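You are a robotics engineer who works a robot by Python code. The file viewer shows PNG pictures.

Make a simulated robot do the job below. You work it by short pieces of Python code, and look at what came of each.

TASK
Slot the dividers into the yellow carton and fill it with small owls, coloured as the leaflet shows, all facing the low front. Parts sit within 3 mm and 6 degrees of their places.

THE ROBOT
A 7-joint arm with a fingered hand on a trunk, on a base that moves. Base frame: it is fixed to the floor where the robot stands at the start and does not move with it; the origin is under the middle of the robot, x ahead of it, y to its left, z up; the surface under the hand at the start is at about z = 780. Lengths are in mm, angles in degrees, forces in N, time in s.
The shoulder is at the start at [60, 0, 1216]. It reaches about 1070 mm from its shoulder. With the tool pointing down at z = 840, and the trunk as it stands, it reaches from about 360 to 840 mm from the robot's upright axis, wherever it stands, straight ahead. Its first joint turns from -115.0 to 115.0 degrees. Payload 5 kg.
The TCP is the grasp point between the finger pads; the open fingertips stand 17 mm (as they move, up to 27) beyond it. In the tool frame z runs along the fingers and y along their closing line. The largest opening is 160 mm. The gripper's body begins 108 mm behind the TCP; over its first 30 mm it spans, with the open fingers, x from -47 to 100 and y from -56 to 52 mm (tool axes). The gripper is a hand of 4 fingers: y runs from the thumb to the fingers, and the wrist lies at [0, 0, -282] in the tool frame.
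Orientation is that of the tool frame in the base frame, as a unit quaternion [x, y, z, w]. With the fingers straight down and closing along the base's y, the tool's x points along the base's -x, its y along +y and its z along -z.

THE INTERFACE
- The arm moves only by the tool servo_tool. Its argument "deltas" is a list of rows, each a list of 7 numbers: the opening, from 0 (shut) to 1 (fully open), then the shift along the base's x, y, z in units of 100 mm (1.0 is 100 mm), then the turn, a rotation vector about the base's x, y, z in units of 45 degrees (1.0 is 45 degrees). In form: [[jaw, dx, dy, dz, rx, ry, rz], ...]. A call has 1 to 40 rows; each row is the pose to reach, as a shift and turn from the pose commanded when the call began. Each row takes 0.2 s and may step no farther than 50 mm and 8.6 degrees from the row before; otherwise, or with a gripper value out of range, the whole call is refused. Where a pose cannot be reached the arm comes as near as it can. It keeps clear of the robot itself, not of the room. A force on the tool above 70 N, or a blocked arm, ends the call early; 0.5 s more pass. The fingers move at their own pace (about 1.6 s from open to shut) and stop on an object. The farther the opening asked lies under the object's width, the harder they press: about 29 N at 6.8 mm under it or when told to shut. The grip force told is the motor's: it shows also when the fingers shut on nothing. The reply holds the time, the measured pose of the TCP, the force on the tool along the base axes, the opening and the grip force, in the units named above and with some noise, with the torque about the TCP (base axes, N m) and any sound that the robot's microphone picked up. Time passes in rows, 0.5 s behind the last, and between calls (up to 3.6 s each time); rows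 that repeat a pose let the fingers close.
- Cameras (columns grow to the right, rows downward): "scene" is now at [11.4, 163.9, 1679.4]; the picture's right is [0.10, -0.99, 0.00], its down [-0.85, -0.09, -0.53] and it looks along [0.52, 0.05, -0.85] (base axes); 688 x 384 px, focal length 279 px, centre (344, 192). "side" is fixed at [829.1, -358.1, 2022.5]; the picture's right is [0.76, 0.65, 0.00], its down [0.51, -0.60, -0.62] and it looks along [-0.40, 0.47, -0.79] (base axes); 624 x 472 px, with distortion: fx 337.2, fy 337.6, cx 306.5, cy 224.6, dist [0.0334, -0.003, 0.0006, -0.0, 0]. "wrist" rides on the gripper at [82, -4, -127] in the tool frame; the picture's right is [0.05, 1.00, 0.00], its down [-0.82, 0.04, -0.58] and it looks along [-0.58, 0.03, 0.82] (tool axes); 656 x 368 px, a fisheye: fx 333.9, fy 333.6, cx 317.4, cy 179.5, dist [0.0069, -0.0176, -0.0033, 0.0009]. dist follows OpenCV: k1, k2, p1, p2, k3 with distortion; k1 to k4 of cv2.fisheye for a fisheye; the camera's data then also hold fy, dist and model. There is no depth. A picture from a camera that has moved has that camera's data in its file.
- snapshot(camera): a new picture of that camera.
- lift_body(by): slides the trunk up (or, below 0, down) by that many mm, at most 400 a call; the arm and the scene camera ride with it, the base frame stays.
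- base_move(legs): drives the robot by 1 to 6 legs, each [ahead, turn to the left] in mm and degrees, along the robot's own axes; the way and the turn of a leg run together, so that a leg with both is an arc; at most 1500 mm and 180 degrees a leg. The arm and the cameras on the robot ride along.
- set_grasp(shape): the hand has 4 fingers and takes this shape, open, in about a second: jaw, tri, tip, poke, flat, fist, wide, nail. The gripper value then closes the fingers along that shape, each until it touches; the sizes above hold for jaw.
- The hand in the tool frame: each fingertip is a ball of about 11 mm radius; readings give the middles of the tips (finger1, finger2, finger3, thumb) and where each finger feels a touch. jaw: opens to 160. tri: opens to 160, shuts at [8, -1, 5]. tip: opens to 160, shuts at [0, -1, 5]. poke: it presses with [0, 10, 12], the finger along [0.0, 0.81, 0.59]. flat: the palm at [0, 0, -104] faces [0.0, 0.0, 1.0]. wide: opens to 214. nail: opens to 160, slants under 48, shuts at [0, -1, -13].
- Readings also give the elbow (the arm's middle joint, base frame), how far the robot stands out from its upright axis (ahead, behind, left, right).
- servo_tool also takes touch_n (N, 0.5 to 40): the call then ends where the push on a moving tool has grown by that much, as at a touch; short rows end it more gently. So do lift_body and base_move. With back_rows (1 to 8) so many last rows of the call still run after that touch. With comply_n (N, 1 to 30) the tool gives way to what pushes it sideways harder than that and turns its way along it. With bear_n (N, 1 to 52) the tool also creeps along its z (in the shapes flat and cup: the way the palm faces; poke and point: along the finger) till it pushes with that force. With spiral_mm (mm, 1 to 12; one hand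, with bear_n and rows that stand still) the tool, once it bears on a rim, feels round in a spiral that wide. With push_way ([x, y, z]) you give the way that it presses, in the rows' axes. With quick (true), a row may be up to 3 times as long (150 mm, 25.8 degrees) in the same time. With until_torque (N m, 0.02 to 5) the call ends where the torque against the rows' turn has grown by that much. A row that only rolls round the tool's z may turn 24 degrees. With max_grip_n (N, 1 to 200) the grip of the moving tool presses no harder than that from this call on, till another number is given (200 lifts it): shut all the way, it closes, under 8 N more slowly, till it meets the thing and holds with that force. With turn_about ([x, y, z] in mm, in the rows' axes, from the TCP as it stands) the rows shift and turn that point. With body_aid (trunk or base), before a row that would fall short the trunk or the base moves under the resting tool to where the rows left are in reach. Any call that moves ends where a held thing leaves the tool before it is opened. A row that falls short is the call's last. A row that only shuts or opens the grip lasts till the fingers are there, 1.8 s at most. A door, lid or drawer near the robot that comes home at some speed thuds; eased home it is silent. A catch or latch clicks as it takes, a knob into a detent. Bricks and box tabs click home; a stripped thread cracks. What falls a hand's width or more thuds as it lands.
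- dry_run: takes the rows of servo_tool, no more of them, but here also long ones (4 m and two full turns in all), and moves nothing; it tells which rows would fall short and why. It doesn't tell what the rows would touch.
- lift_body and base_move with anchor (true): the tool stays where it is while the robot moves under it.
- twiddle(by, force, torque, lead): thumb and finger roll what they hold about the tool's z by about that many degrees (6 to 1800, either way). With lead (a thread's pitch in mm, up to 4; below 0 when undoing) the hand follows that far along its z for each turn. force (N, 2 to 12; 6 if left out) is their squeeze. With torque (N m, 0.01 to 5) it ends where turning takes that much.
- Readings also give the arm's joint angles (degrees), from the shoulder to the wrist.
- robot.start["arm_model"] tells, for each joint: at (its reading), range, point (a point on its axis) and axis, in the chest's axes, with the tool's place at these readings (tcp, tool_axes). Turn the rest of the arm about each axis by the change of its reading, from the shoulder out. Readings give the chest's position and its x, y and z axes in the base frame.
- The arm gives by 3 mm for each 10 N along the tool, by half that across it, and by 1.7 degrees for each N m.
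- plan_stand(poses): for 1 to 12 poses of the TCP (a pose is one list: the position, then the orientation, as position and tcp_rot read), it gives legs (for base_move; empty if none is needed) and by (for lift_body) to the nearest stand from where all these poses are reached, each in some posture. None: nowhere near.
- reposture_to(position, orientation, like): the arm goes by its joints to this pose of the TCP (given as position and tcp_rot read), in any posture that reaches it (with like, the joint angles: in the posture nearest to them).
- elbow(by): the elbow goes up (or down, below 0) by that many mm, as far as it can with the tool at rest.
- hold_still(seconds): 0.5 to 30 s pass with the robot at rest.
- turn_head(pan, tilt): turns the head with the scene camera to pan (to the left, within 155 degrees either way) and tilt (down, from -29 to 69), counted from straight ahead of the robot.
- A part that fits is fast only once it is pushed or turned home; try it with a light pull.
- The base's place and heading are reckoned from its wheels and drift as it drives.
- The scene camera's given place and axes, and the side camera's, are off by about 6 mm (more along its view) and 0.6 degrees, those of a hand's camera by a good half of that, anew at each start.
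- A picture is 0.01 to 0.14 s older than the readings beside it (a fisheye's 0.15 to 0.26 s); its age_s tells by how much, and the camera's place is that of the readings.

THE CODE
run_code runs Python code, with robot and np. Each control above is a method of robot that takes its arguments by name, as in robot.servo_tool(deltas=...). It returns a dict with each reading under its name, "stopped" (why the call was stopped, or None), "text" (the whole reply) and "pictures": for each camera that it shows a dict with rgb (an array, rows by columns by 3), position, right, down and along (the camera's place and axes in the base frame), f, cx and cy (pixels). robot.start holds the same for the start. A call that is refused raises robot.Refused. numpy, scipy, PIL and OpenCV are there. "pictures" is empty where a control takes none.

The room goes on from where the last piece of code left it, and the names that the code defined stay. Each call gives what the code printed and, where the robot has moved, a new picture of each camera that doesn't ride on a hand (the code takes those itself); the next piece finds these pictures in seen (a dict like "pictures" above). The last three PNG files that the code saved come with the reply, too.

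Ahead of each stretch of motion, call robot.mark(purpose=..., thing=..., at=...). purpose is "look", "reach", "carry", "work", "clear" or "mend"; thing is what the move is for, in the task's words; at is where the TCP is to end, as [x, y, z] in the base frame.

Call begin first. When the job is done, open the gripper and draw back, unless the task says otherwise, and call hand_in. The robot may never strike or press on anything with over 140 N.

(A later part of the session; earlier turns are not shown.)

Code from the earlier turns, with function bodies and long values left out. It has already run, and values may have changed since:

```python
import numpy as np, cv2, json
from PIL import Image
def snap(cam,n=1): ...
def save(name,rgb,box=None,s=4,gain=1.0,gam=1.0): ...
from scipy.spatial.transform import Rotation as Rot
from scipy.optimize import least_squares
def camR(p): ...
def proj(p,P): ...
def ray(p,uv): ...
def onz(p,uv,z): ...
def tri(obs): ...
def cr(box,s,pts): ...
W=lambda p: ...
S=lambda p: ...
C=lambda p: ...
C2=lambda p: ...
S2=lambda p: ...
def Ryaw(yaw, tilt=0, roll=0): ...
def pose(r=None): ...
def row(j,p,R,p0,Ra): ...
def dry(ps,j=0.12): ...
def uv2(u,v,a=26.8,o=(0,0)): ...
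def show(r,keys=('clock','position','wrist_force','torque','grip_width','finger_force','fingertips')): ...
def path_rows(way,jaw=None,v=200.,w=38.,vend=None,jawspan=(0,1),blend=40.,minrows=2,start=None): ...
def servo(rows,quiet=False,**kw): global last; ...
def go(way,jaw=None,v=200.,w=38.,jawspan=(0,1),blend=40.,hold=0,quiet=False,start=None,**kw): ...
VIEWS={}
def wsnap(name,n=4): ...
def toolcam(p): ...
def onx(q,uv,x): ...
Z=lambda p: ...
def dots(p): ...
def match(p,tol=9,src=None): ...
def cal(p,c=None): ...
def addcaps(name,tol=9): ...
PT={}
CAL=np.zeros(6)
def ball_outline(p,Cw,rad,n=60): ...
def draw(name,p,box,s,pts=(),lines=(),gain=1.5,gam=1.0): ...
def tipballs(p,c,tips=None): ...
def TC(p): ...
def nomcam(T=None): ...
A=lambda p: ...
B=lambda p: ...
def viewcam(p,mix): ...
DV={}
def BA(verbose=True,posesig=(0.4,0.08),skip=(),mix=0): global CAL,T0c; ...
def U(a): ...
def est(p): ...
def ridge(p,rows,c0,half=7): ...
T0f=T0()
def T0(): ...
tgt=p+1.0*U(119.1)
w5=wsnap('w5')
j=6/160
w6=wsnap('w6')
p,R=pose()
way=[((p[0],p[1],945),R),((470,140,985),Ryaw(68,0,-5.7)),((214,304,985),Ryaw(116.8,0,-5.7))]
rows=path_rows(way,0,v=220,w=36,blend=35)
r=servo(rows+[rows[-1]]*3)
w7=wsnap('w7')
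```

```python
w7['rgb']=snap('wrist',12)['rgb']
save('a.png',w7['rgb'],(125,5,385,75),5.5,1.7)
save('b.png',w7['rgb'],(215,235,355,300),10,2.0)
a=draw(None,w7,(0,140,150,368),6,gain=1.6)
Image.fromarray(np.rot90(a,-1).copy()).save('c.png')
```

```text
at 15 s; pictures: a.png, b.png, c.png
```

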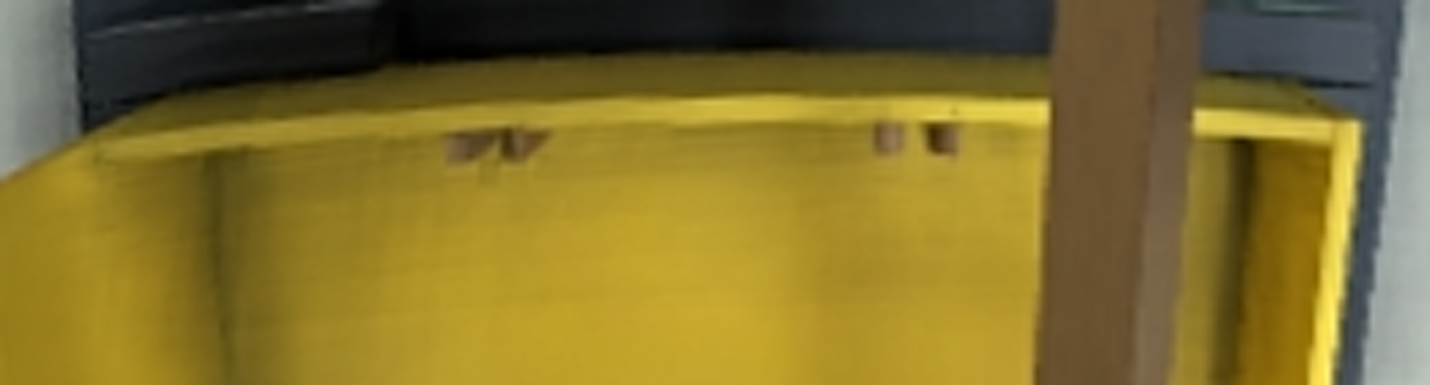

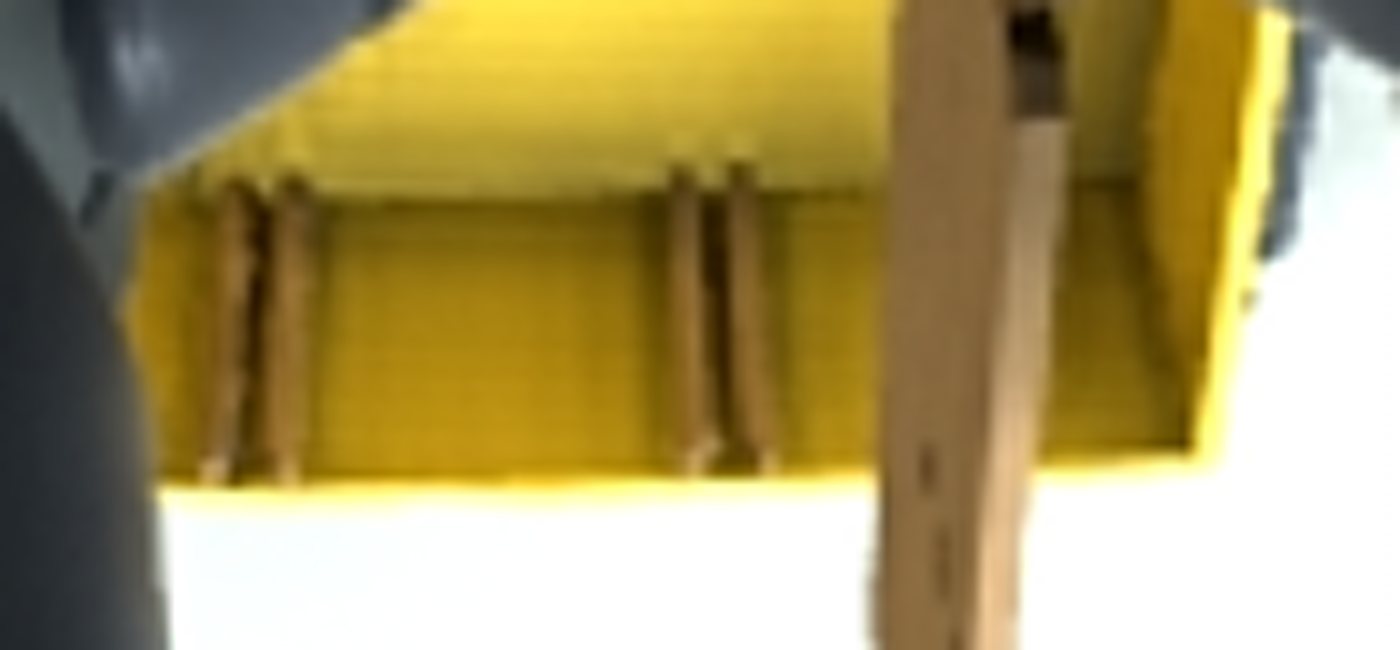

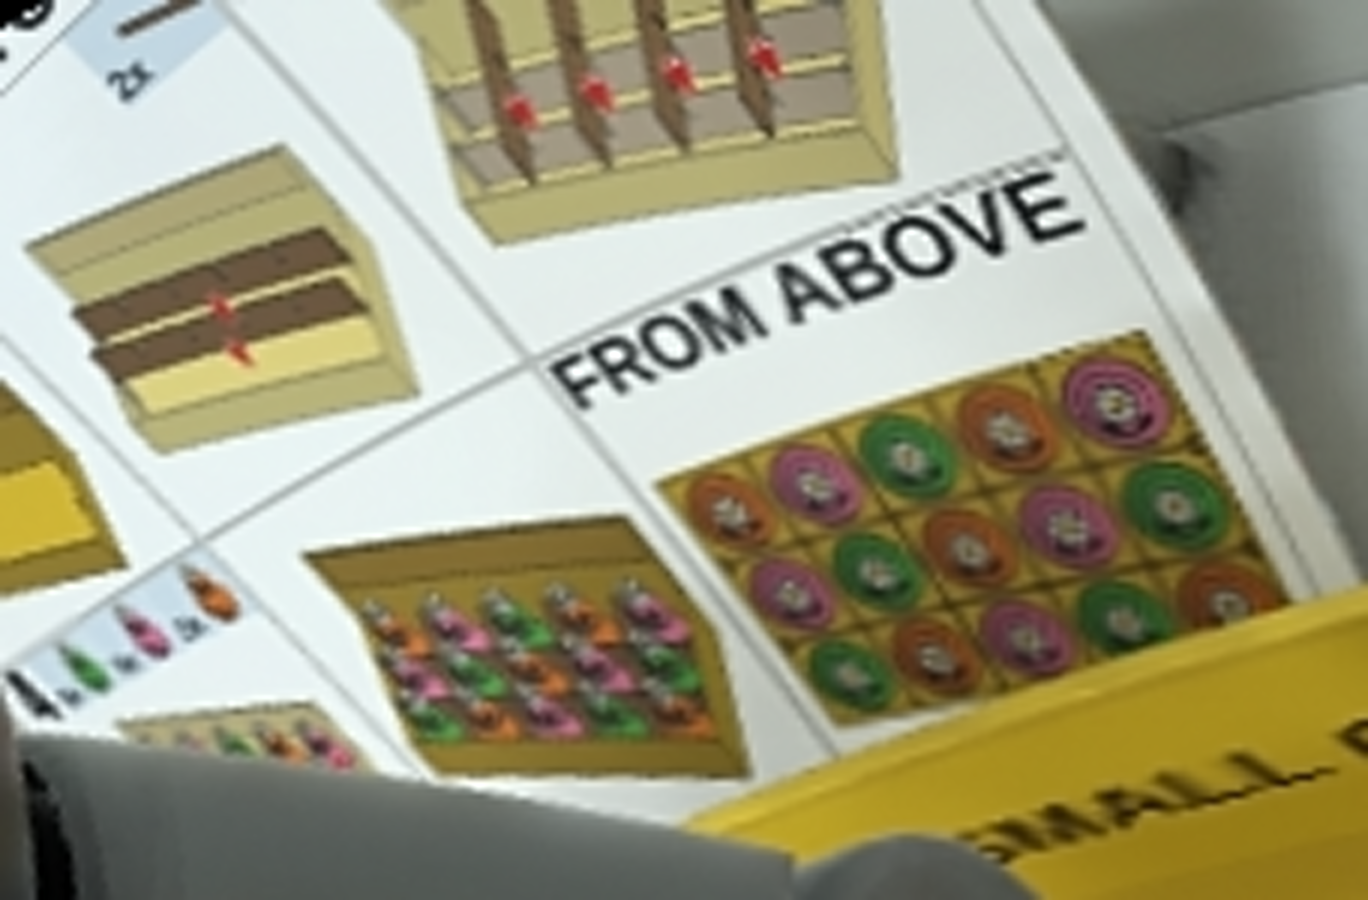

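```python
BA(False,mix=0.7)
def vc(name,mix=0.7,dv=True):
    return cal(viewcam(VIEWS[name],mix),CAL+(DV.get(name,0) if dv else 0))
c7=vc('w7')
A=lambda p:cr((125,5),5.5,p); B=lambda p:cr((215,235),10,p)
G7={'gRF':A((914.5,138)),'gRB':A((488,145)),'gLF':B((733,458)),'gLB':B((252,468)),'FRo':A((1362,120)),'FRi':A((1335,142)),'FLi':B((1195,455))}
for z in (835,840,845):
    P={k:onz(c7,v,z)[0] for k,v in G7.items()}
    d=P['gLF']-P['gRF']
    print(z,'pitchR',np.linalg.norm(P['gRF']-P['gRB']),'pitchL',np.linalg.norm(P['gLF']-P['gLB']),'len',np.linalg.norm(d),'yaw',np.degrees(np.arctan2(d[1],d[0])),(P['gLF']+P['gRF'])/2,np.linalg.norm(P['FLi']-P['FRi']),P['FRo'])
# divider in hand
hc=cal(nomcam())
def brownedges(p,rows,c0,half=22):
    a=np.asarray(p['rgb'],float)
    for r_ in rows:
        c=int(c0(r_)); print(r_,c-half,np.round(a[r_,c-half:c+half,0]).astype(int).tolist())
save('a.png',w7['rgb'],(290,0,370,160),7,2.2)
save('b.png',w7['rgb'],(280,190,350,360),7,2.2)
```

```text
cost 26.8 CAL [-2.78 -0.46 -0.28  0.31  0.45 -0.11] sd [0.46 0.41 0.76 0.1  0.12 0.15]
finger res [ 0.02 -0.04] [0.38 0.59]
w0 30 rms 0.3 dv [-0.02  0.06 -0.32 -0.06  0.01 -0.03] []
w1 23 rms 0.27 dv [ 0.13 -0.08  0.85  0.08  0.04  0.  ] []
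w3 15 rms 0.15 dv [-0.27  0.25 -0.02 -0.03 -0.02  0.05] []
w4 12 rms 0.14 dv [ 0.29  0.28 -0.36 -0.03  0.01  0.03] []
w5 5 rms 0.05 dv [-0.13 -0.04  0.04  0.01 -0.03  0.01] []
w6 4 rms 0.07 dv [-0.04 -0.56  0.03  0.04  0.01 -0.07] []
835 pitchR 63.07219252363408 pitchL 63.84428012972265 len 309.62648001170845 yaw 116.78240531506512 [167.56 410.69 835.  ] 316.24091114669324 [180.43 236.63 835.  ]
840 pitchR 61.92456312905334 pitchL 62.68260222348425 len 303.99267475483765 yaw 116.78240531506512 [169.37 407.54 840.  ] 310.48675307988816 [182.01 236.65 840.  ]
845 pitchR 60.77693373447255 pitchL 61.52092431724586 len 298.35886949796696 yaw 116.78240531506509 [171.19 404.39 845.  ] 304.73259501308314 [183.58 236.67 845.  ]
at 15 s; pictures: a.png, b.png
```

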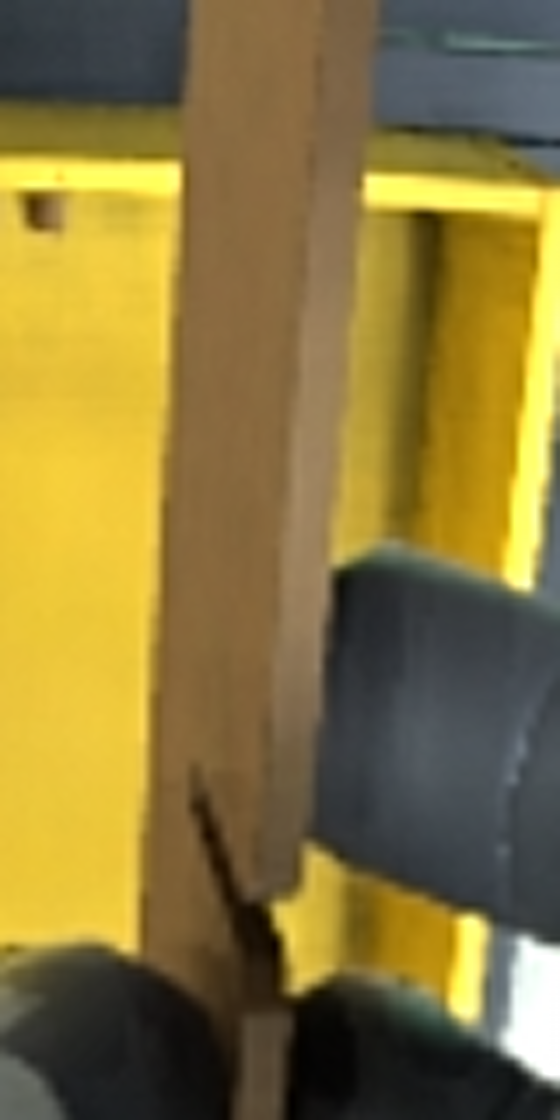

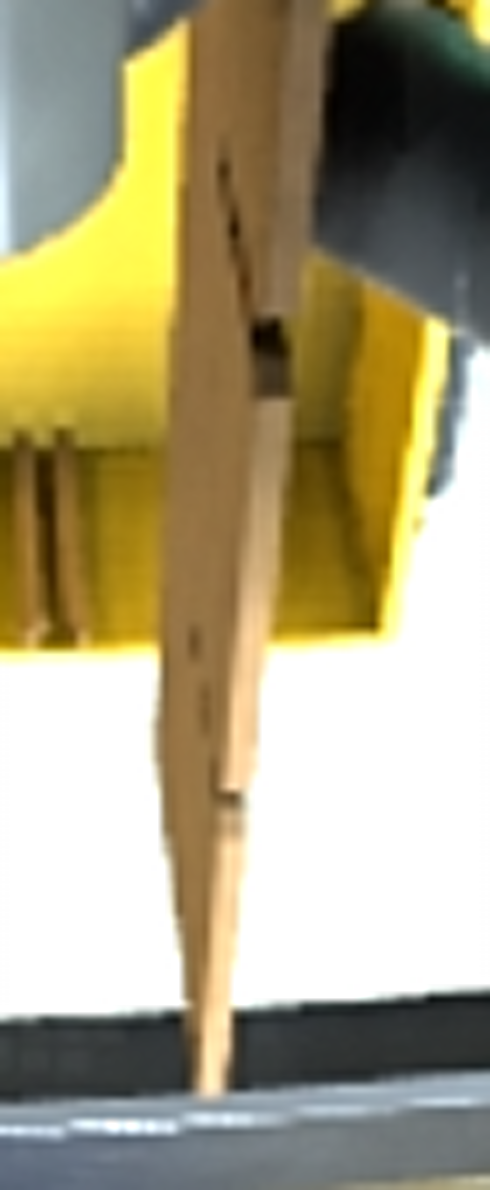

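```python
A=lambda p:cr((290,0),7,p); B=lambda p:cr((280,190),7,p)
def linedist(c,P0,d,uv):
    """signed angular distance (px) of pixel rays from a 3D line"""
    n=np.cross(P0-c['position'],d); n/=np.linalg.norm(n); return (ray(c,uv)@n)*333.9
DH,DT,PITCH=50.,3.,61.5
def fitdiv(c,lines,pts,x0,free={},prior=None):
    # divider frame: origin top edge middle, x along (tool x), y across, z down
    def f(x):
        R=Rot.from_rotvec(x[3:6],degrees=True); t=x[:3]; res=[]
        ex=dict(zip(free,x[6:]))
        for (y,z),uv in lines:
            z=ex.get('H',DH) if z=='H' else z
            res.append(linedist(c,t+R.apply([0,y,z]),R.apply([1,0,0]),uv)/0.4)
        for fn,uv,sg in pts: res.append((proj(c,t+R.apply(fn(ex)))[0]-uv)/sg)
        res.append([(ex[k]-free[k][0])/free[k][1] for k in free])
        if prior: res.append(prior(x))
        return np.concatenate(res)
    s=least_squares(f,np.r_[x0,[free[k][0] for k in free]])
    print('rms',np.sqrt((s.fun**2).mean()).round(2),'x',s.x,'sd',np.sqrt(np.diag(np.linalg.inv(s.jac.T@s.jac))))
    return s.x
lines=[((-1.5,'H'),np.vstack([A([(190,10),(180,220),(165,470),(150,720),(141,930)]),B([(186,60),(176,260),(165,480),(157,720)])])),
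       ((1.5,0),np.vstack([A([(378,10),(360,210),(342,420),(330,560),(300,870)]),B([(292,420),(270,630),(253,760),(236,950)])])),
       ((-1.5,0),np.vstack([A([(322,10),(305,210),(285,450),(265,720),(252,880)]),B([(254,420),(222,760),(207,950)])]))]
pts=[(lambda e:[e['P']/2+e['m']/2,0,0],A((277,897)),0.5),(lambda e:[e['P']/2-e['m']/2,0,0],A((267,1012)),0.5),
     (lambda e:[-e['P']/2+e['m']/2,0,0],B((272,319)),0.5),(lambda e:[-e['P']/2-e['m']/2,0,0],B((272,396)),0.5),
     (lambda e:[-1.5*e['P']+e['m']/2,0,0],B((233,790)),0.5),(lambda e:[-1.5*e['P']-e['m']/2,0,0],B((229,836)),0.5),
     (lambda e:[-e['L']/2,0,0],B((208,1095)),0.5),(lambda e:[-e['L']/2,-1.5,e['H']],B((157,760)),3)]
x=fitdiv(hc,lines,pts,[-12,0,-4,5,0,0],{'P':(61.5,0.3),'m':(7,2),'L':(305,1.5),'H':(50,0.7)})
Rd=Rot.from_rotvec(x[3:6],degrees=True); td=x[:3]
for e in (1,-1): print('bottom end',td+Rd.apply([e*152,0,50]),'top end',td+Rd.apply([e*152,0,0]))
# same from the pick-up: where it stood in the holder, in the tool frame
p6,R6=VIEWS['w6']['tcp'],VIEWS['w6']['R']
print([R6.inv().apply(PT[k]-p6) for k in ('L1n','L1f','L1nb')])
```

```text
rms 0.58 x [-12.87   1.21  -3.64   6.84  -0.43   0.15  61.56   7.89 304.93  49.93] sd [0.91 0.1  1.3  0.18 0.4  0.06 0.27 0.27 1.37 0.69]
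bottom end [138.76  -4.42  47.17] top end [139.13   1.54  -2.47]
bottom end [-165.23   -5.08   44.84] top end [-164.86    0.88   -4.8 ]
[array([141.48,   0.27,  -3.01]), array([-163.95,    1.15,   -4.17]), array([140.56,  -4.88,  48.22])]
at 15 s; pictures: none, as the robot has not moved
```

```python
def est(p,mix=0.7):
    t,Rr=T0(); Rc=Rot.from_matrix(camR(p).T)*Rr.inv(); pc=p['position']-Rc.apply(t)
    return (1-mix)*pc+mix*p['tcp'], Rot.concatenate([Rc,p['R']]).mean([1-mix,mix])
def tool_for(bottom,yaw,td,Rd,lean=0):
    Rt=Ryaw(yaw,0,lean)*Rd.inv(); b=td+Rd.apply([0,0,DH]); return np.array(bottom)-Rt.apply(b),Rt
td[0]=-12.2
pt,Rt=tool_for((169.7,407,853),116.8,td,Rd); print(pt)
p,R=pose()
r=go([(pt+[0,0,18]-12*U(116.8),Rt),(pt,Rt)],v=140,blend=15,hold=3,start=est(w7))
w8=wsnap('w8',10); print(est(w8)[0],pt, (est(w8)[1]*Rt.inv()).as_rotvec(degrees=True))
save('a.png',w8['rgb'],None,2,1.3)
save('b.png',w8['rgb'],(215,215,375,355),8,1.8)
```

```text
[175.93 396.45 899.34]
stopped: None | ypr [116.86, 0.11, 6.52] | {'clock': 17.4, 'position': [177.9, 399.2, 902.6], 'wrist_force': [-0.8, -0.8, 0.4], 'torque': [0.01, 0.01, 0.0], 'grip_width': 0.0, 'finger_force': 28.9, 'fingertips': [[29.7, 8.7, 6.5], [-1.4, 9.6, 5.7], [-29.7, 10.0, 6.4], [0.0, -10.3, 2.7]]}
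    ['touch: [[29.6, 1.0, 5.1], [0.4, 1.5, 5.0], [-30.6, 1.7, 4.5], [0.1, -0.5, 3.8]]']
[178.   398.91 902.31] [175.93 396.45 899.34] [ 0.42 -0.16 -0.14]
at 17 s; pictures: scene, side, a.png, b.png
```

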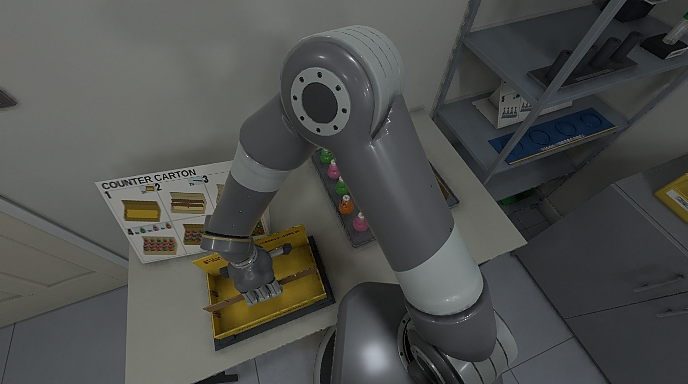

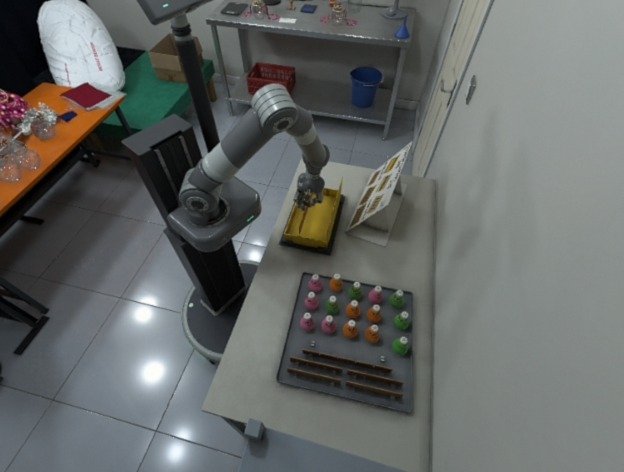

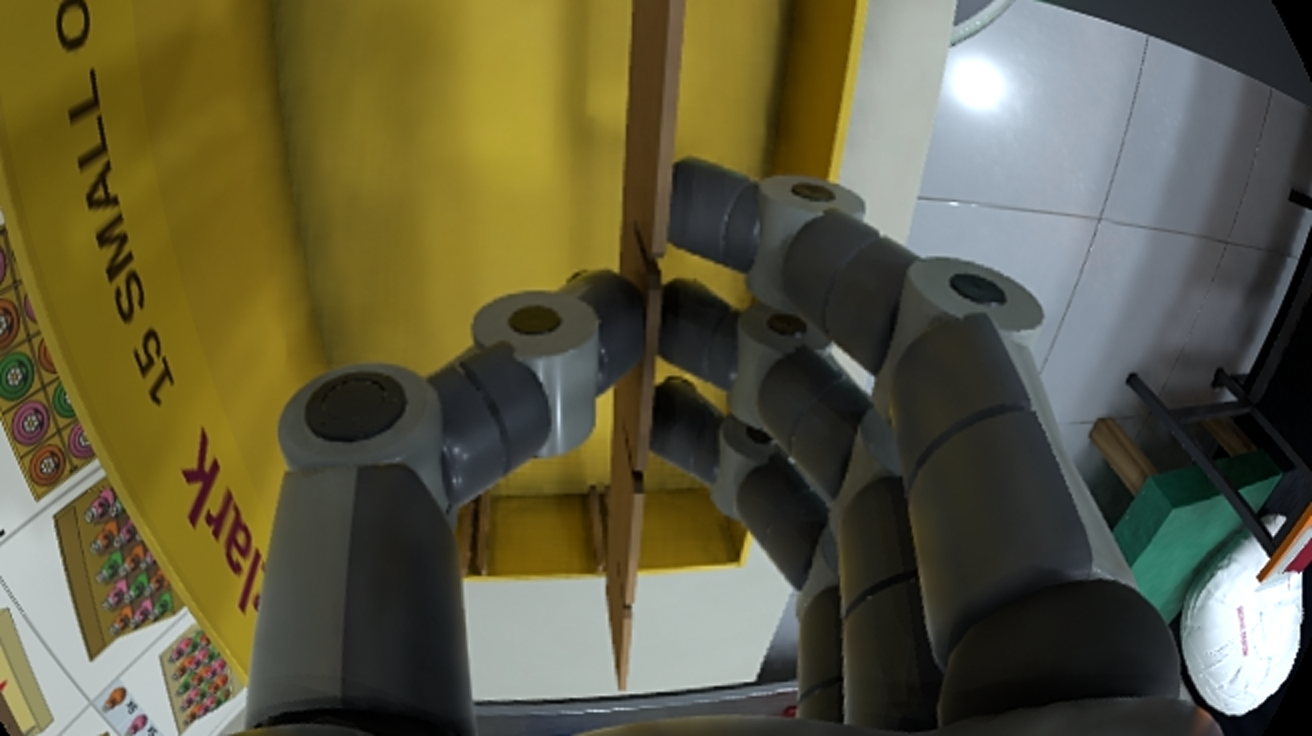

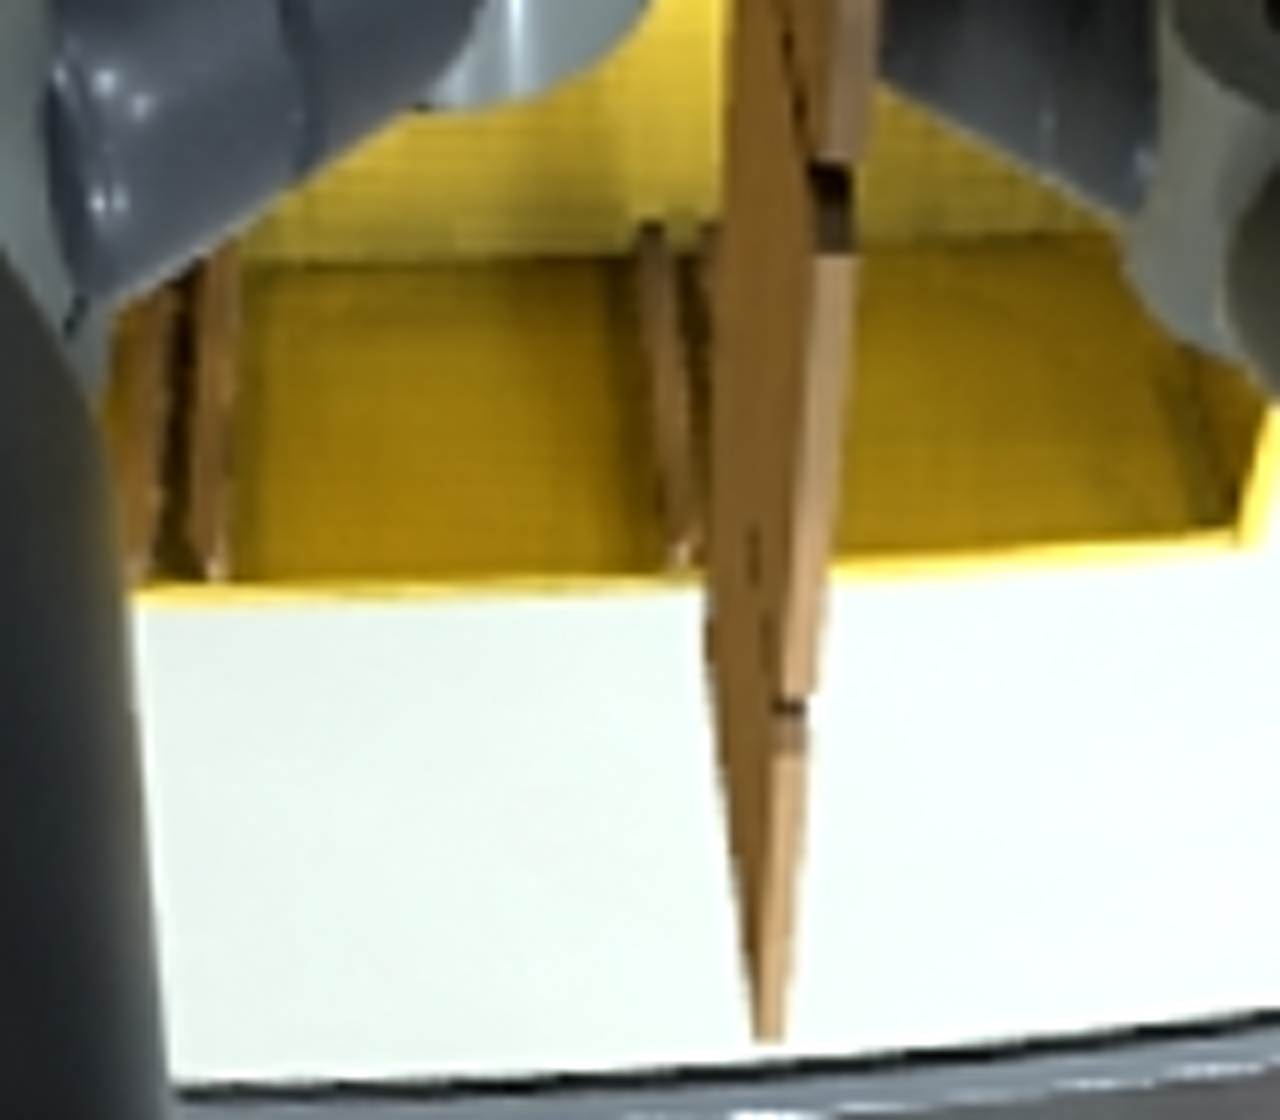

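```python
from scipy.ndimage import map_coordinates, gaussian_filter1d
def edges(p,c,P0,P1,chan,sign,n=12,half=3.0,minstep=6):
    """subpixel edge points near the projection of segment P0-P1. sign>0: brighter toward +normal (normal = direction rotated by +90deg in image)"""
    a=np.asarray(p['rgb'],float)@np.array(chan,float); out=[]
    for t in np.linspace(0,1,n):
        P=np.array(P0)*(1-t)+np.array(P1)*t; d=(np.array(P1)-P0); d/=np.linalg.norm(d)
        u=proj(c,[P,P+d]); tv=u[1]-u[0]; tv/=np.linalg.norm(tv); nv=np.array([-tv[1],tv[0]])
        if not(4<u[0][0]<651 and 4<u[0][1]<363): continue
        s=np.arange(-half-1,half+1.01,0.25)
        prof=np.mean([map_coordinates(a,[(u[0]+k*tv)[1]+s*nv[1],(u[0]+k*tv)[0]+s*nv[0]],order=1,mode='nearest') for k in(-2,-1,0,1,2)],0)
        g=gaussian_filter1d(prof,2,order=1,mode='nearest')*4
        g=np.abs(g) if sign==0 else g*sign
        i=4+g[4:-4].argmax()
        if g[i]<minstep*0.4 or i in(4,len(g)-5): continue
        dd=0.5*(g[i-1]-g[i+1])/(g[i-1]-2*g[i]+g[i+1])
        out.append(u[0]+nv*(s[i]+dd*0.25))
    return np.array(out).reshape(-1,2)
CK=['cx','cy','yaw','Li','Di','zt','zf','tw','P','zg','go','zh']
CP=dict(zip(CK,[197,421,26.8,309,185,841,788,3,61.5,840,3.5,935]))
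def cw(cp,u,v,z): return np.array([cp['cx'],cp['cy'],0])+u*U(cp['yaw'])+v*U(cp['yaw']+90)+[0,0,z]
# carton frame: u toward the header, v to the left
A=lambda p:cr((125,5),5.5,p); B=lambda p:cr((215,235),10,p); E=lambda p:cr((215,215),8,p)
CPTS=[('w7',lambda c:(-c['P']/2,-c['Li']/2+2.5,c['zg']),A((914.5,138)),0.5),('w7',lambda c:(c['P']/2,-c['Li']/2+2.5,c['zg']),A((488,145)),0.6),
('w7',lambda c:(-c['P']/2-c['go'],c['Li']/2-2.5,c['zg']),B((766,460)),0.5),('w7',lambda c:(-c['P']/2+c['go'],c['Li']/2-2.5,c['zg']),B((700,460)),0.5),
('w7',lambda c:(c['P']/2-c['go'],c['Li']/2-2.5,c['zg']),B((288,470)),0.5),('w7',lambda c:(c['P']/2+c['go'],c['Li']/2-2.5,c['zg']),B((217,470)),0.5),
('w7',lambda c:(-c['P']/2,c['Li']/2-5,c['zf']),B((711,167)),0.6),('w7',lambda c:(c['P']/2,c['Li']/2-5,c['zf']),B((265,181)),0.6),
('w7',lambda c:(-c['Di']/2-c['tw'],-c['Li']/2-c['tw'],c['zt']),A((1362,120)),0.6),('w7',lambda c:(-c['Di']/2,-c['Li']/2,c['zt']),A((1335,142)),0.6),
('w7',lambda c:(-c['Di']/2,c['Li']/2,c['zt']),B((1195,455)),0.6),
('w7',lambda c:(c['Di']/2+c['tw'],-c['Li']/2-c['tw'],c['zh']),Z((162,125)),1.0),
('w8',lambda c:(c['P']/2+c['go'],c['Li']/2-2.5,c['zg']),E((139,572)),0.6),('w8',lambda c:(c['P']/2-c['go'],c['Li']/2-2.5,c['zg']),E((215,570)),0.5),
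('w8',lambda c:(-c['P']/2+c['go'],c['Li']/2-2.5,c['zg']),E((682,553)),0.5),('w8',lambda c:(-c['Di']/2,c['Li']/2,c['zt']),E((1237,533)),0.6),
('w8',lambda c:(-c['P']/2+3.4,c['Li']/2-5,c['zf']),E((651,228)),0.6)]
CLINES=[] # (view, fn->(P0,P1) in carton frame, uv)
CDV={}
def fitcarton(sig={},verbose=True):
    vs=sorted({o[0] for o in CPTS}|{o[0] for o in CLINES}); VC={v:viewcam(VIEWS[v],0.7) for v in vs}
    def f(x,full=False):
        c=dict(zip(CK,x)); dv=x[len(CK):].reshape(-1,6); cams={v:cal(VC[v],CAL+dv[i]) for i,v in enumerate(vs)}
        r1=[(proj(cams[v],cw(c,*fn(c)))[0]-uv)/sg for v,fn,uv,sg in CPTS]
        r2=[]
        for v,fn,uv in CLINES:
            a,b=fn(c); a=cw(c,*a); b=cw(c,*b); r2.append(linedist(cams[v],a,(b-a)/np.linalg.norm(b-a),uv)/(0.3*np.sqrt(max(len(uv),3)/3)))
        if full: return r1,r2
        pr=[(c['P']-61.5)/0.2,(c['tw']-3)/0.5,(c['zg']-c['zt'])/2,(c['Di']-185)/3]
        pv=[np.r_[dv[i,:3]/sig.get(v,(0.4,0.08))[0],dv[i,3:]/sig.get(v,(0.4,0.08))[1]] for i,v in enumerate(vs)]
        return np.concatenate(r1+r2+[pr]+pv)
    s=least_squares(f,np.r_[[CP[k] for k in CK],np.zeros(6*len(vs))],loss='soft_l1',f_scale=2)
    sd=np.sqrt(np.diag(np.linalg.inv(s.jac.T@s.jac)))
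    CP.update(zip(CK,s.x)); print('cost',round(s.cost,1),{k:(round(CP[k],2),round(d,2)) for k,d in zip(CK,sd)})
    for i,v in enumerate(vs): CDV[v]=s.x[len(CK):].reshape(-1,6)[i]; print(v,CDV[v])
    if verbose:
        r1,r2=f(s.x,True); print(np.round(r1,1).tolist()); print([(round(r.mean(),1),round(r.std(),1),len(r)) for r in r2])
np.set_printoptions(legacy='1.25')
fitcarton({'w7':(1.2,0.15)})
def ccam(v): return cal(viewcam(VIEWS[v],0.7),CAL+CDV.get(v,0))
def carton_lines(c=None):
    c=c or CP; D_,L_,t=c['Di']/2,c['Li']/2,c['tw']; out=[]
    def seg(a,b): return np.linspace(cw(c,*a),cw(c,*b),30)
    for z,e in((c['zt'],0),(c['zt'],t),(c['zf'],0)):
        k=[(D_+e,L_+e,z),(D_+e,-L_-e,z),(-D_-e,-L_-e,z),(-D_-e,L_+e,z)]
        out.append(np.vstack([seg(k[i],k[(i+1)%4]) for i in range(4)]))
    out.append(np.vstack([seg((D_,L_+t,c['zh']),(D_,-L_-t,c['zh']))]))
    return out
for v,n in(('w7','a.png'),('w8','b.png')): draw(n,VIEWS[v],(0,0,480,368),3,lines=[proj(ccam(v),l) for l in carton_lines()],gain=1.3)
```

```text
cost 4.8 {'cx': (197.57, 0.75), 'cy': (421.72, 1.12), 'yaw': (26.66, 0.14), 'Li': (307.39, 1.69), 'Di': (183.81, 1.24), 'zt': (844.37, 1.51), 'zf': (794.26, 1.82), 'tw': (3.44, 0.31), 'P': (61.51, 0.2), 'zg': (843.95, 1.43), 'go': (4.36, 0.22), 'zh': (936.82, 1.77)}
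w7 [-0.43  1.16 -0.25 -0.13 -0.    0.01]
w8 [ 0.05 -0.12  0.03  0.02  0.02  0.01]
[[0.2, -0.3], [-0.4, -0.1], [-0.6, 0.1], [-0.9, 0.6], [-0.2, 0.0], [0.6, 0.1], [0.3, 0.3], [1.0, -0.7], [-0.4, 0.6], [0.2, 0.0], [0.4, -0.1], [-0.1, -0.1], [-0.1, -0.6], [-0.1, -0.4], [-0.4, 0.5], [0.1, -0.1], [1.1, 0.2]]
[]
at 17 s; pictures: a.png, b.png
```

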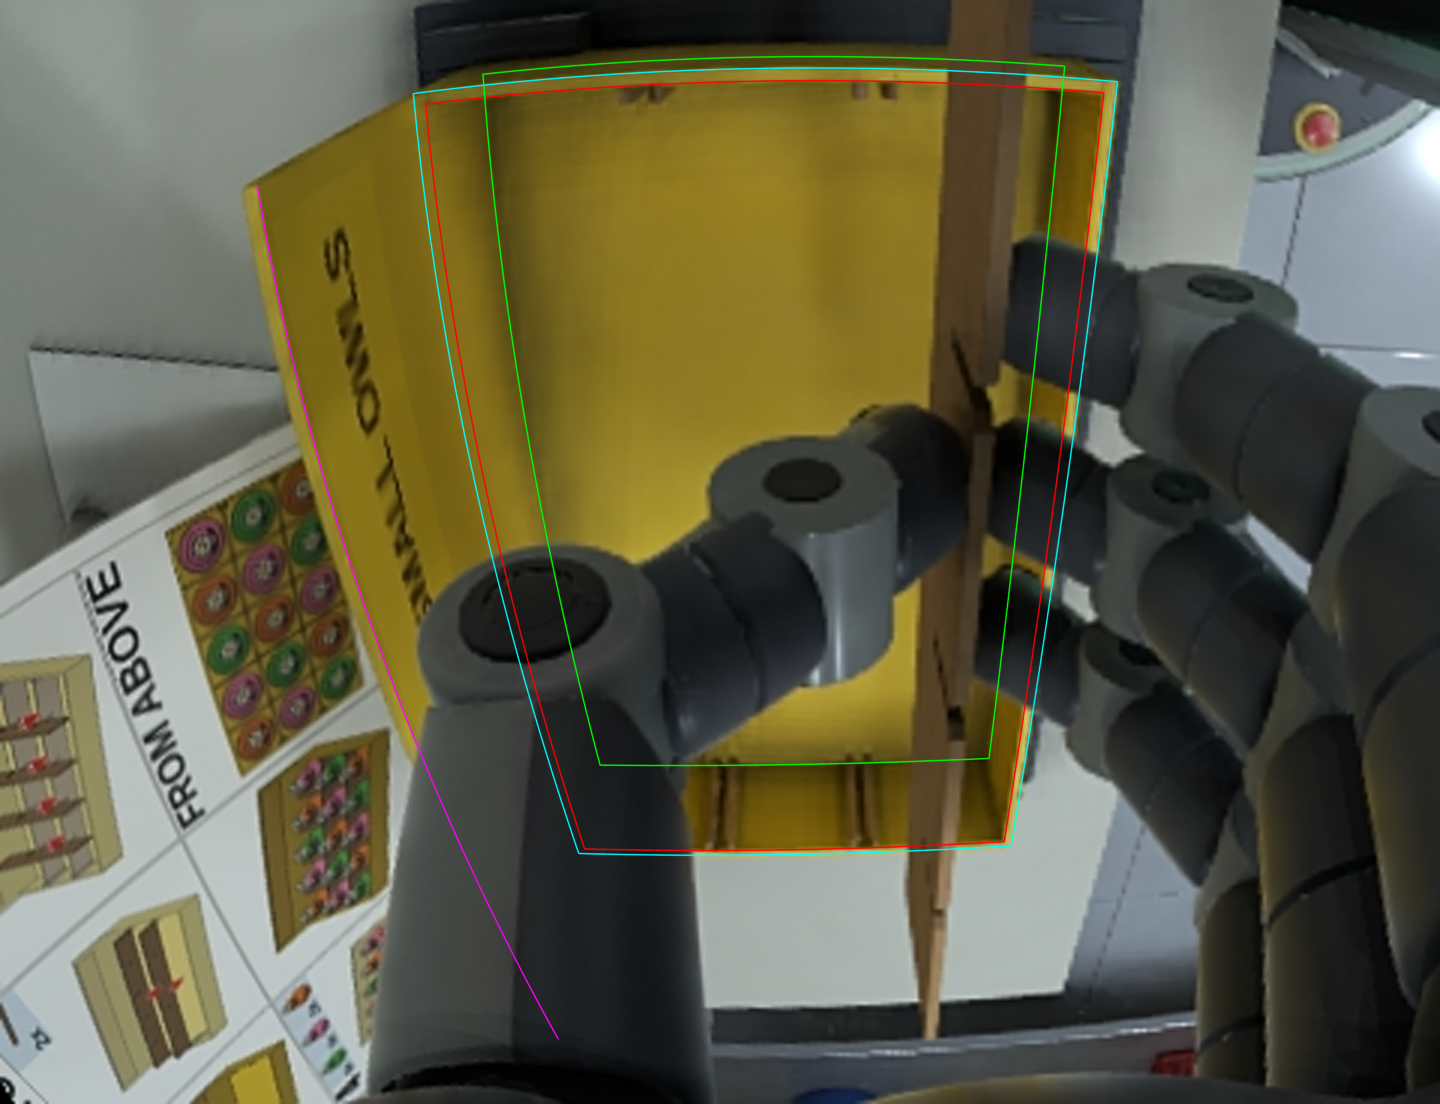

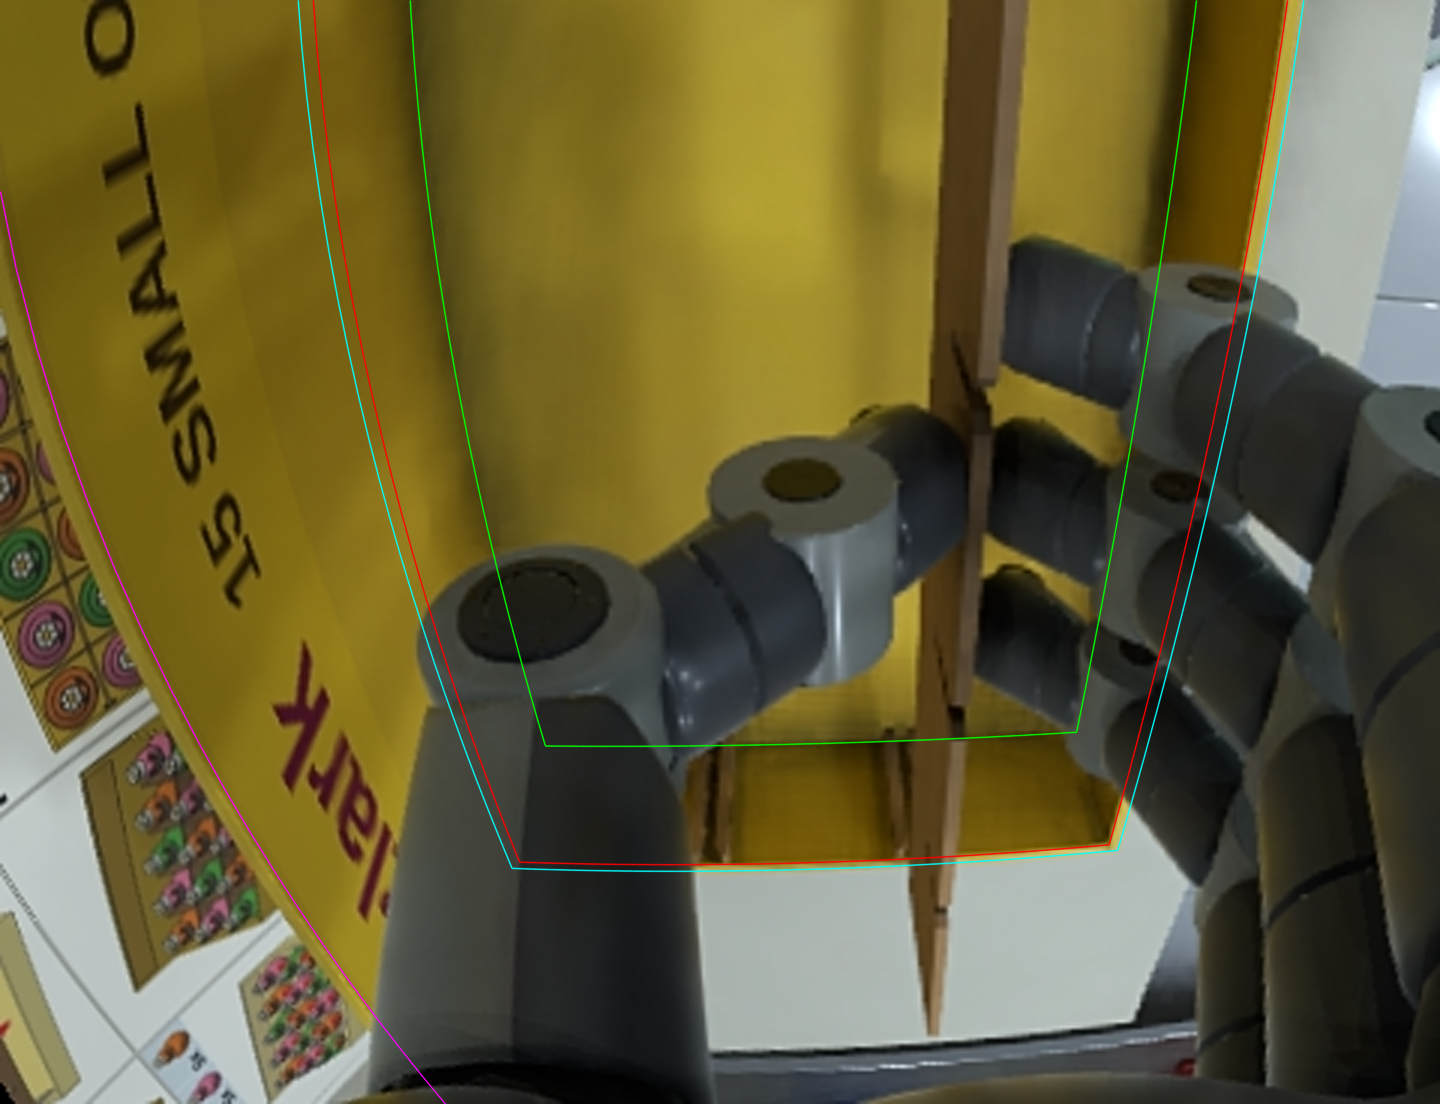

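```python
YB=(1,1,-2); RR=(1,0.5,0)
def addline(v,fn,t0,t1,chan,sign=0,n=8,half=2.5):
    a,b=fn(CP); a=cw(CP,*a); b=cw(CP,*b)
    uv=edges(VIEWS[v],ccam(v),a+(b-a)*t0,a+(b-a)*t1,chan,sign,n,half)
    if len(uv)>=2: CLINES.append((v,fn,uv))
    return uv
def Lfront(e,z='zt'): return lambda c:((-c['Di']/2-e*c['tw'],-c['Li']/2,c[z]),(-c['Di']/2-e*c['tw'],c['Li']/2,c[z]))
def Lend(s,e,z='zt'): return lambda c:((-c['Di']/2,s*(c['Li']/2+e*c['tw']),c[z]),(c['Di']/2,s*(c['Li']/2+e*c['tw']),c[z]))
Lhead=lambda c:((c['Di']/2+c['tw'],-c['Li']/2,c['zh']),(c['Di']/2+c['tw'],c['Li']/2,c['zh']))
CLINES=[]
e7=[addline('w7',Lfront(0),0.02,0.16,RR,-1),addline('w7',Lfront(1),0.02,0.16,YB,1),addline('w7',Lfront(1),0.8,0.98,YB,1),addline('w7',Lfront(0),0.8,0.98,RR,-1),
    addline('w7',Lend(-1,1),0.2,0.85,RR,-1,half=2),addline('w7',Lend(-1,0),0.45,0.6,RR,1,half=2),addline('w7',Lend(1,0),0.4,0.6,RR,-1),addline('w7',Lend(1,1),0.25,0.7,YB,1),addline('w7',Lend(1,0,'zf'),0.42,0.6,RR,1),addline('w7',Lhead,0.01,0.2,YB,-1)]
e8=[addline('w8',Lfront(0),0.27,0.45,RR,-1),addline('w8',Lfront(1),0.27,0.45,YB,1),addline('w8',Lend(1,0),0.4,0.6,RR,-1),addline('w8',Lend(1,0),0.03,0.24,RR,-1),addline('w8',Lend(1,1),0.37,0.68,YB,1),addline('w8',Lend(1,1),0.03,0.24,YB,1),addline('w8',Lend(1,0,'zf'),0.42,0.6,RR,1),addline('w8',Lend(1,0,'zf'),0.06,0.2,RR,1)]
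print([len(e) for e in e7],[len(e) for e in e8])
fitcarton({'w7':(1.2,0.15)})
draw('a.png',w7,(60,0,400,300),4,pts=[e for e in e7 if len(e)],gain=1.3)
def incarton(P):
    P=np.atleast_2d(P)-[CP['cx'],CP['cy'],0]; return np.c_[P@U(CP['yaw']),P@U(CP['yaw']+90),P[:,2]]
pe,Re=est(w8)
print(incarton([pe+Re.apply(td+Rd.apply([e*152.5,0,z])) for e in(1,-1) for z in (50,0)]))
c8=ccam('w8')
draw('b.png',w8,(270,230,350,360),9,lines=[proj(c8,np.linspace(pe+Re.apply(td+Rd.apply(a)),pe+Re.apply(td+Rd.apply(b)),20)) for a,b in [((-152.5,-1.5,50),(0,-1.5,50)),((-152.5,-1.5,50),(-152.5,-1.5,0)),((-152.5,1.5,0),(0,1.5,0))]],gain=1.5)
```

```text
[8, 8, 8, 8, 7, 8, 8, 8, 8, 8] [7, 7, 8, 8, 8, 8, 8, 8]
cost 35.4 {'cx': (197.89, 0.71), 'cy': (421.39, 0.94), 'yaw': (26.72, 0.1), 'Li': (307.46, 1.65), 'Di': (183.27, 1.08), 'zt': (844.85, 1.28), 'zf': (793.68, 1.59), 'tw': (3.66, 0.1), 'P': (61.5, 0.19), 'zg': (844.18, 1.3), 'go': (4.37, 0.22), 'zh': (937.86, 1.22)}
w7 [-0.87  0.72 -0.72 -0.12  0.06 -0.1 ]
w8 [ 0.09 -0.08  0.08  0.    0.04  0.08]
[[0.6, 0.0], [-0.1, -0.0], [-0.8, 0.5], [-1.2, 0.9], [-0.4, 0.3], [0.4, 0.3], [0.1, -0.1], [0.9, -1.3], [0.0, 0.6], [0.1, 0.5], [-0.1, 0.6], [-0.6, -0.1], [-0.2, -0.7], [-0.2, -0.6], [-0.3, 0.0], [-0.0, -0.4], [1.0, -1.2]]
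[(-0.3, 1.2, 8), (-0.2, 0.1, 8), (0.1, 0.2, 8), (0.3, 0.3, 8), (-0.2, 0.4, 7), (0.1, 0.6, 8), (0.4, 0.5, 8), (-0.2, 0.3, 8), (-0.3, 0.4, 8), (0.0, 0.1, 8), (0.2, 1.5, 7), (-0.4, 1.9, 7), (-0.1, 0.4, 8), (0.2, 0.4, 8), (-0.1, 0.3, 8), (-0.1, 0.2, 8), (-0.1, 0.3, 8), (0.6, 0.5, 8)]
[[ -28.58 -151.16  855.22]
 [ -28.86 -151.43  905.22]
 [ -28.22  153.84  856.85]
 [ -28.51  153.57  906.85]]
at 17 s; pictures: a.png, b.png
```

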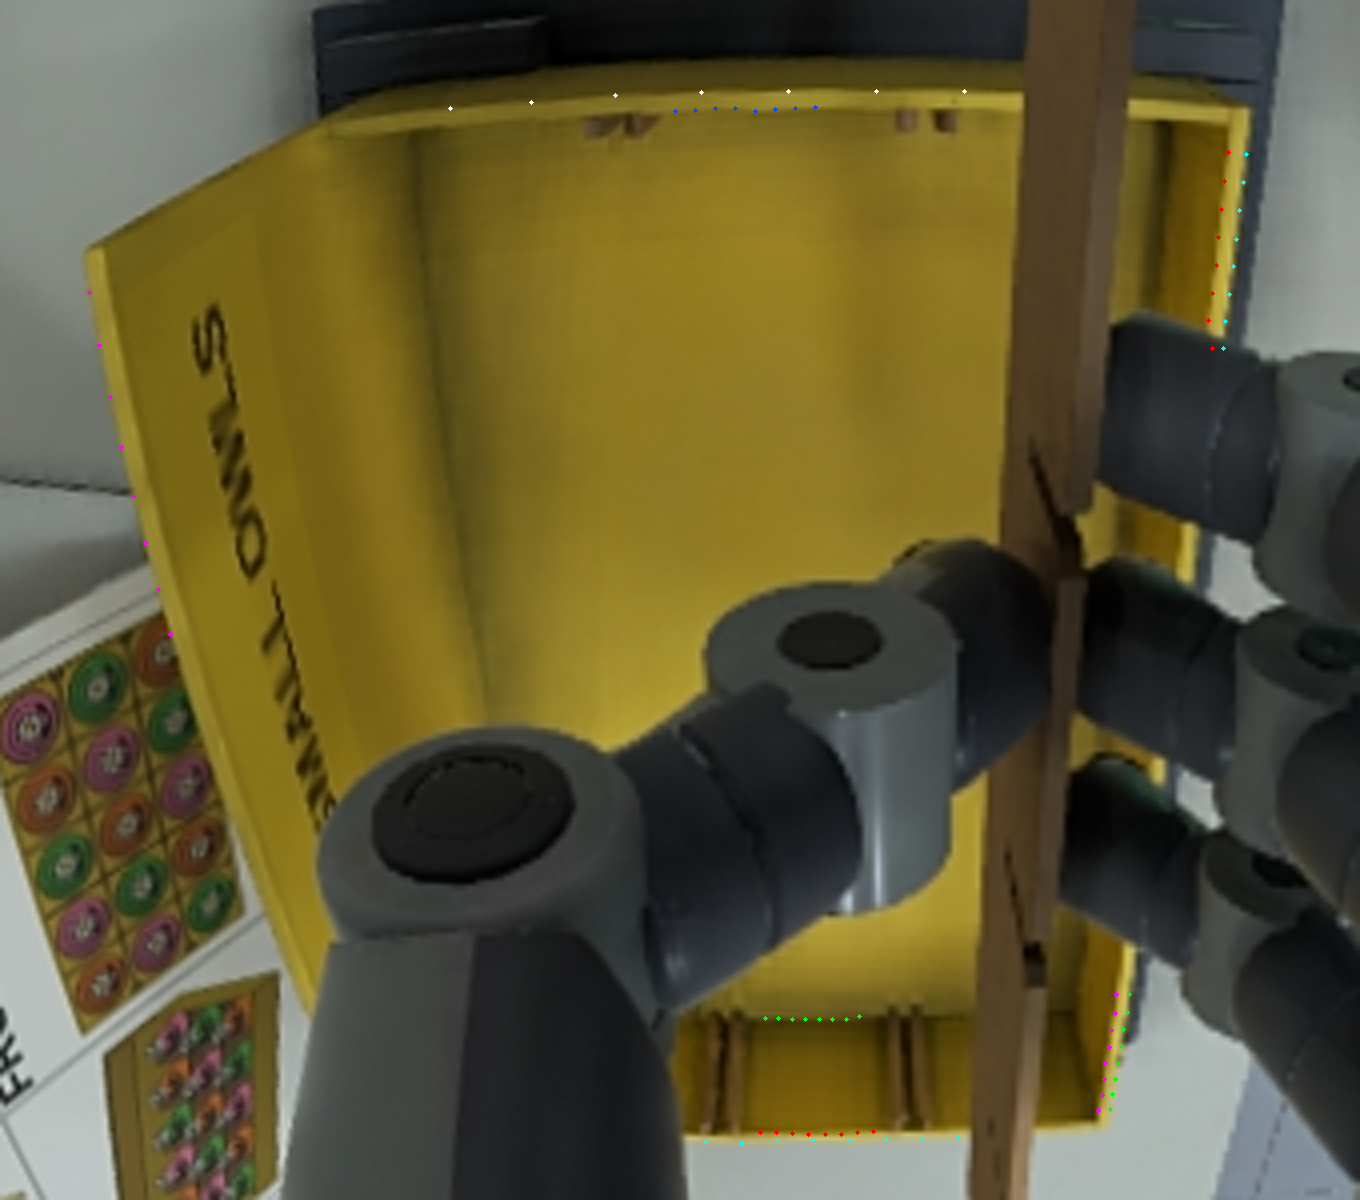

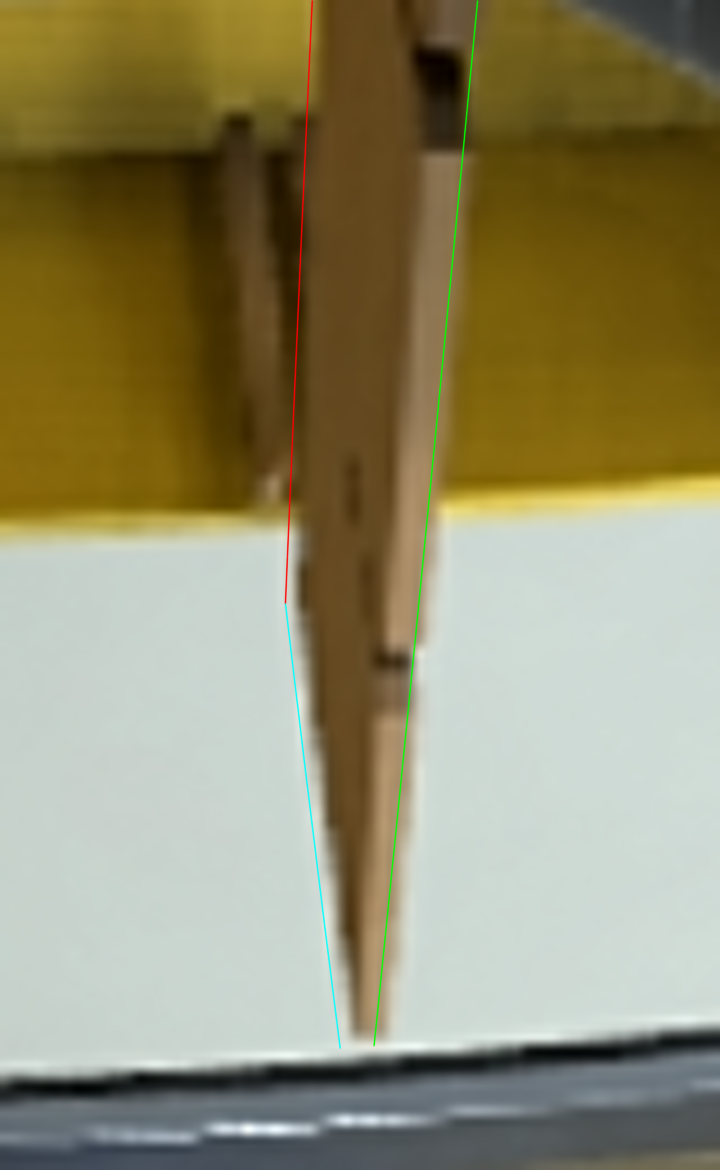

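```python
def toolfrom(c):
    hc=cal(nomcam()); R=Rot.from_matrix(camR(c).T@camR(hc)); return c['position']-R.apply(hc['position']),R
pe,Re=toolfrom(c8); print(pe,est(w8)[0])
print(incarton([pe+Re.apply(td+Rd.apply([e*152.5,0,z])) for e in(1,-1) for z in (50,0)]))
draw('b.png',w8,(270,230,350,360),9,lines=[proj(c8,np.linspace(pe+Re.apply(td+Rd.apply(a)),pe+Re.apply(td+Rd.apply(b)),20)) for a,b in [((-152.5,-1.5,50),(0,-1.5,50)),((-152.5,-1.5,50),(-152.5,-1.5,0)),((-152.5,1.5,0),(0,1.5,0))]],gain=1.5)
```

```text
[177.83 398.79 902.23] [178.   398.91 902.31]
[[ -28.94 -151.2   855.16]
 [ -29.16 -151.45  905.16]
 [ -28.37  153.8   856.74]
 [ -28.59  153.54  906.74]]
at 17 s; pictures: b.png
```

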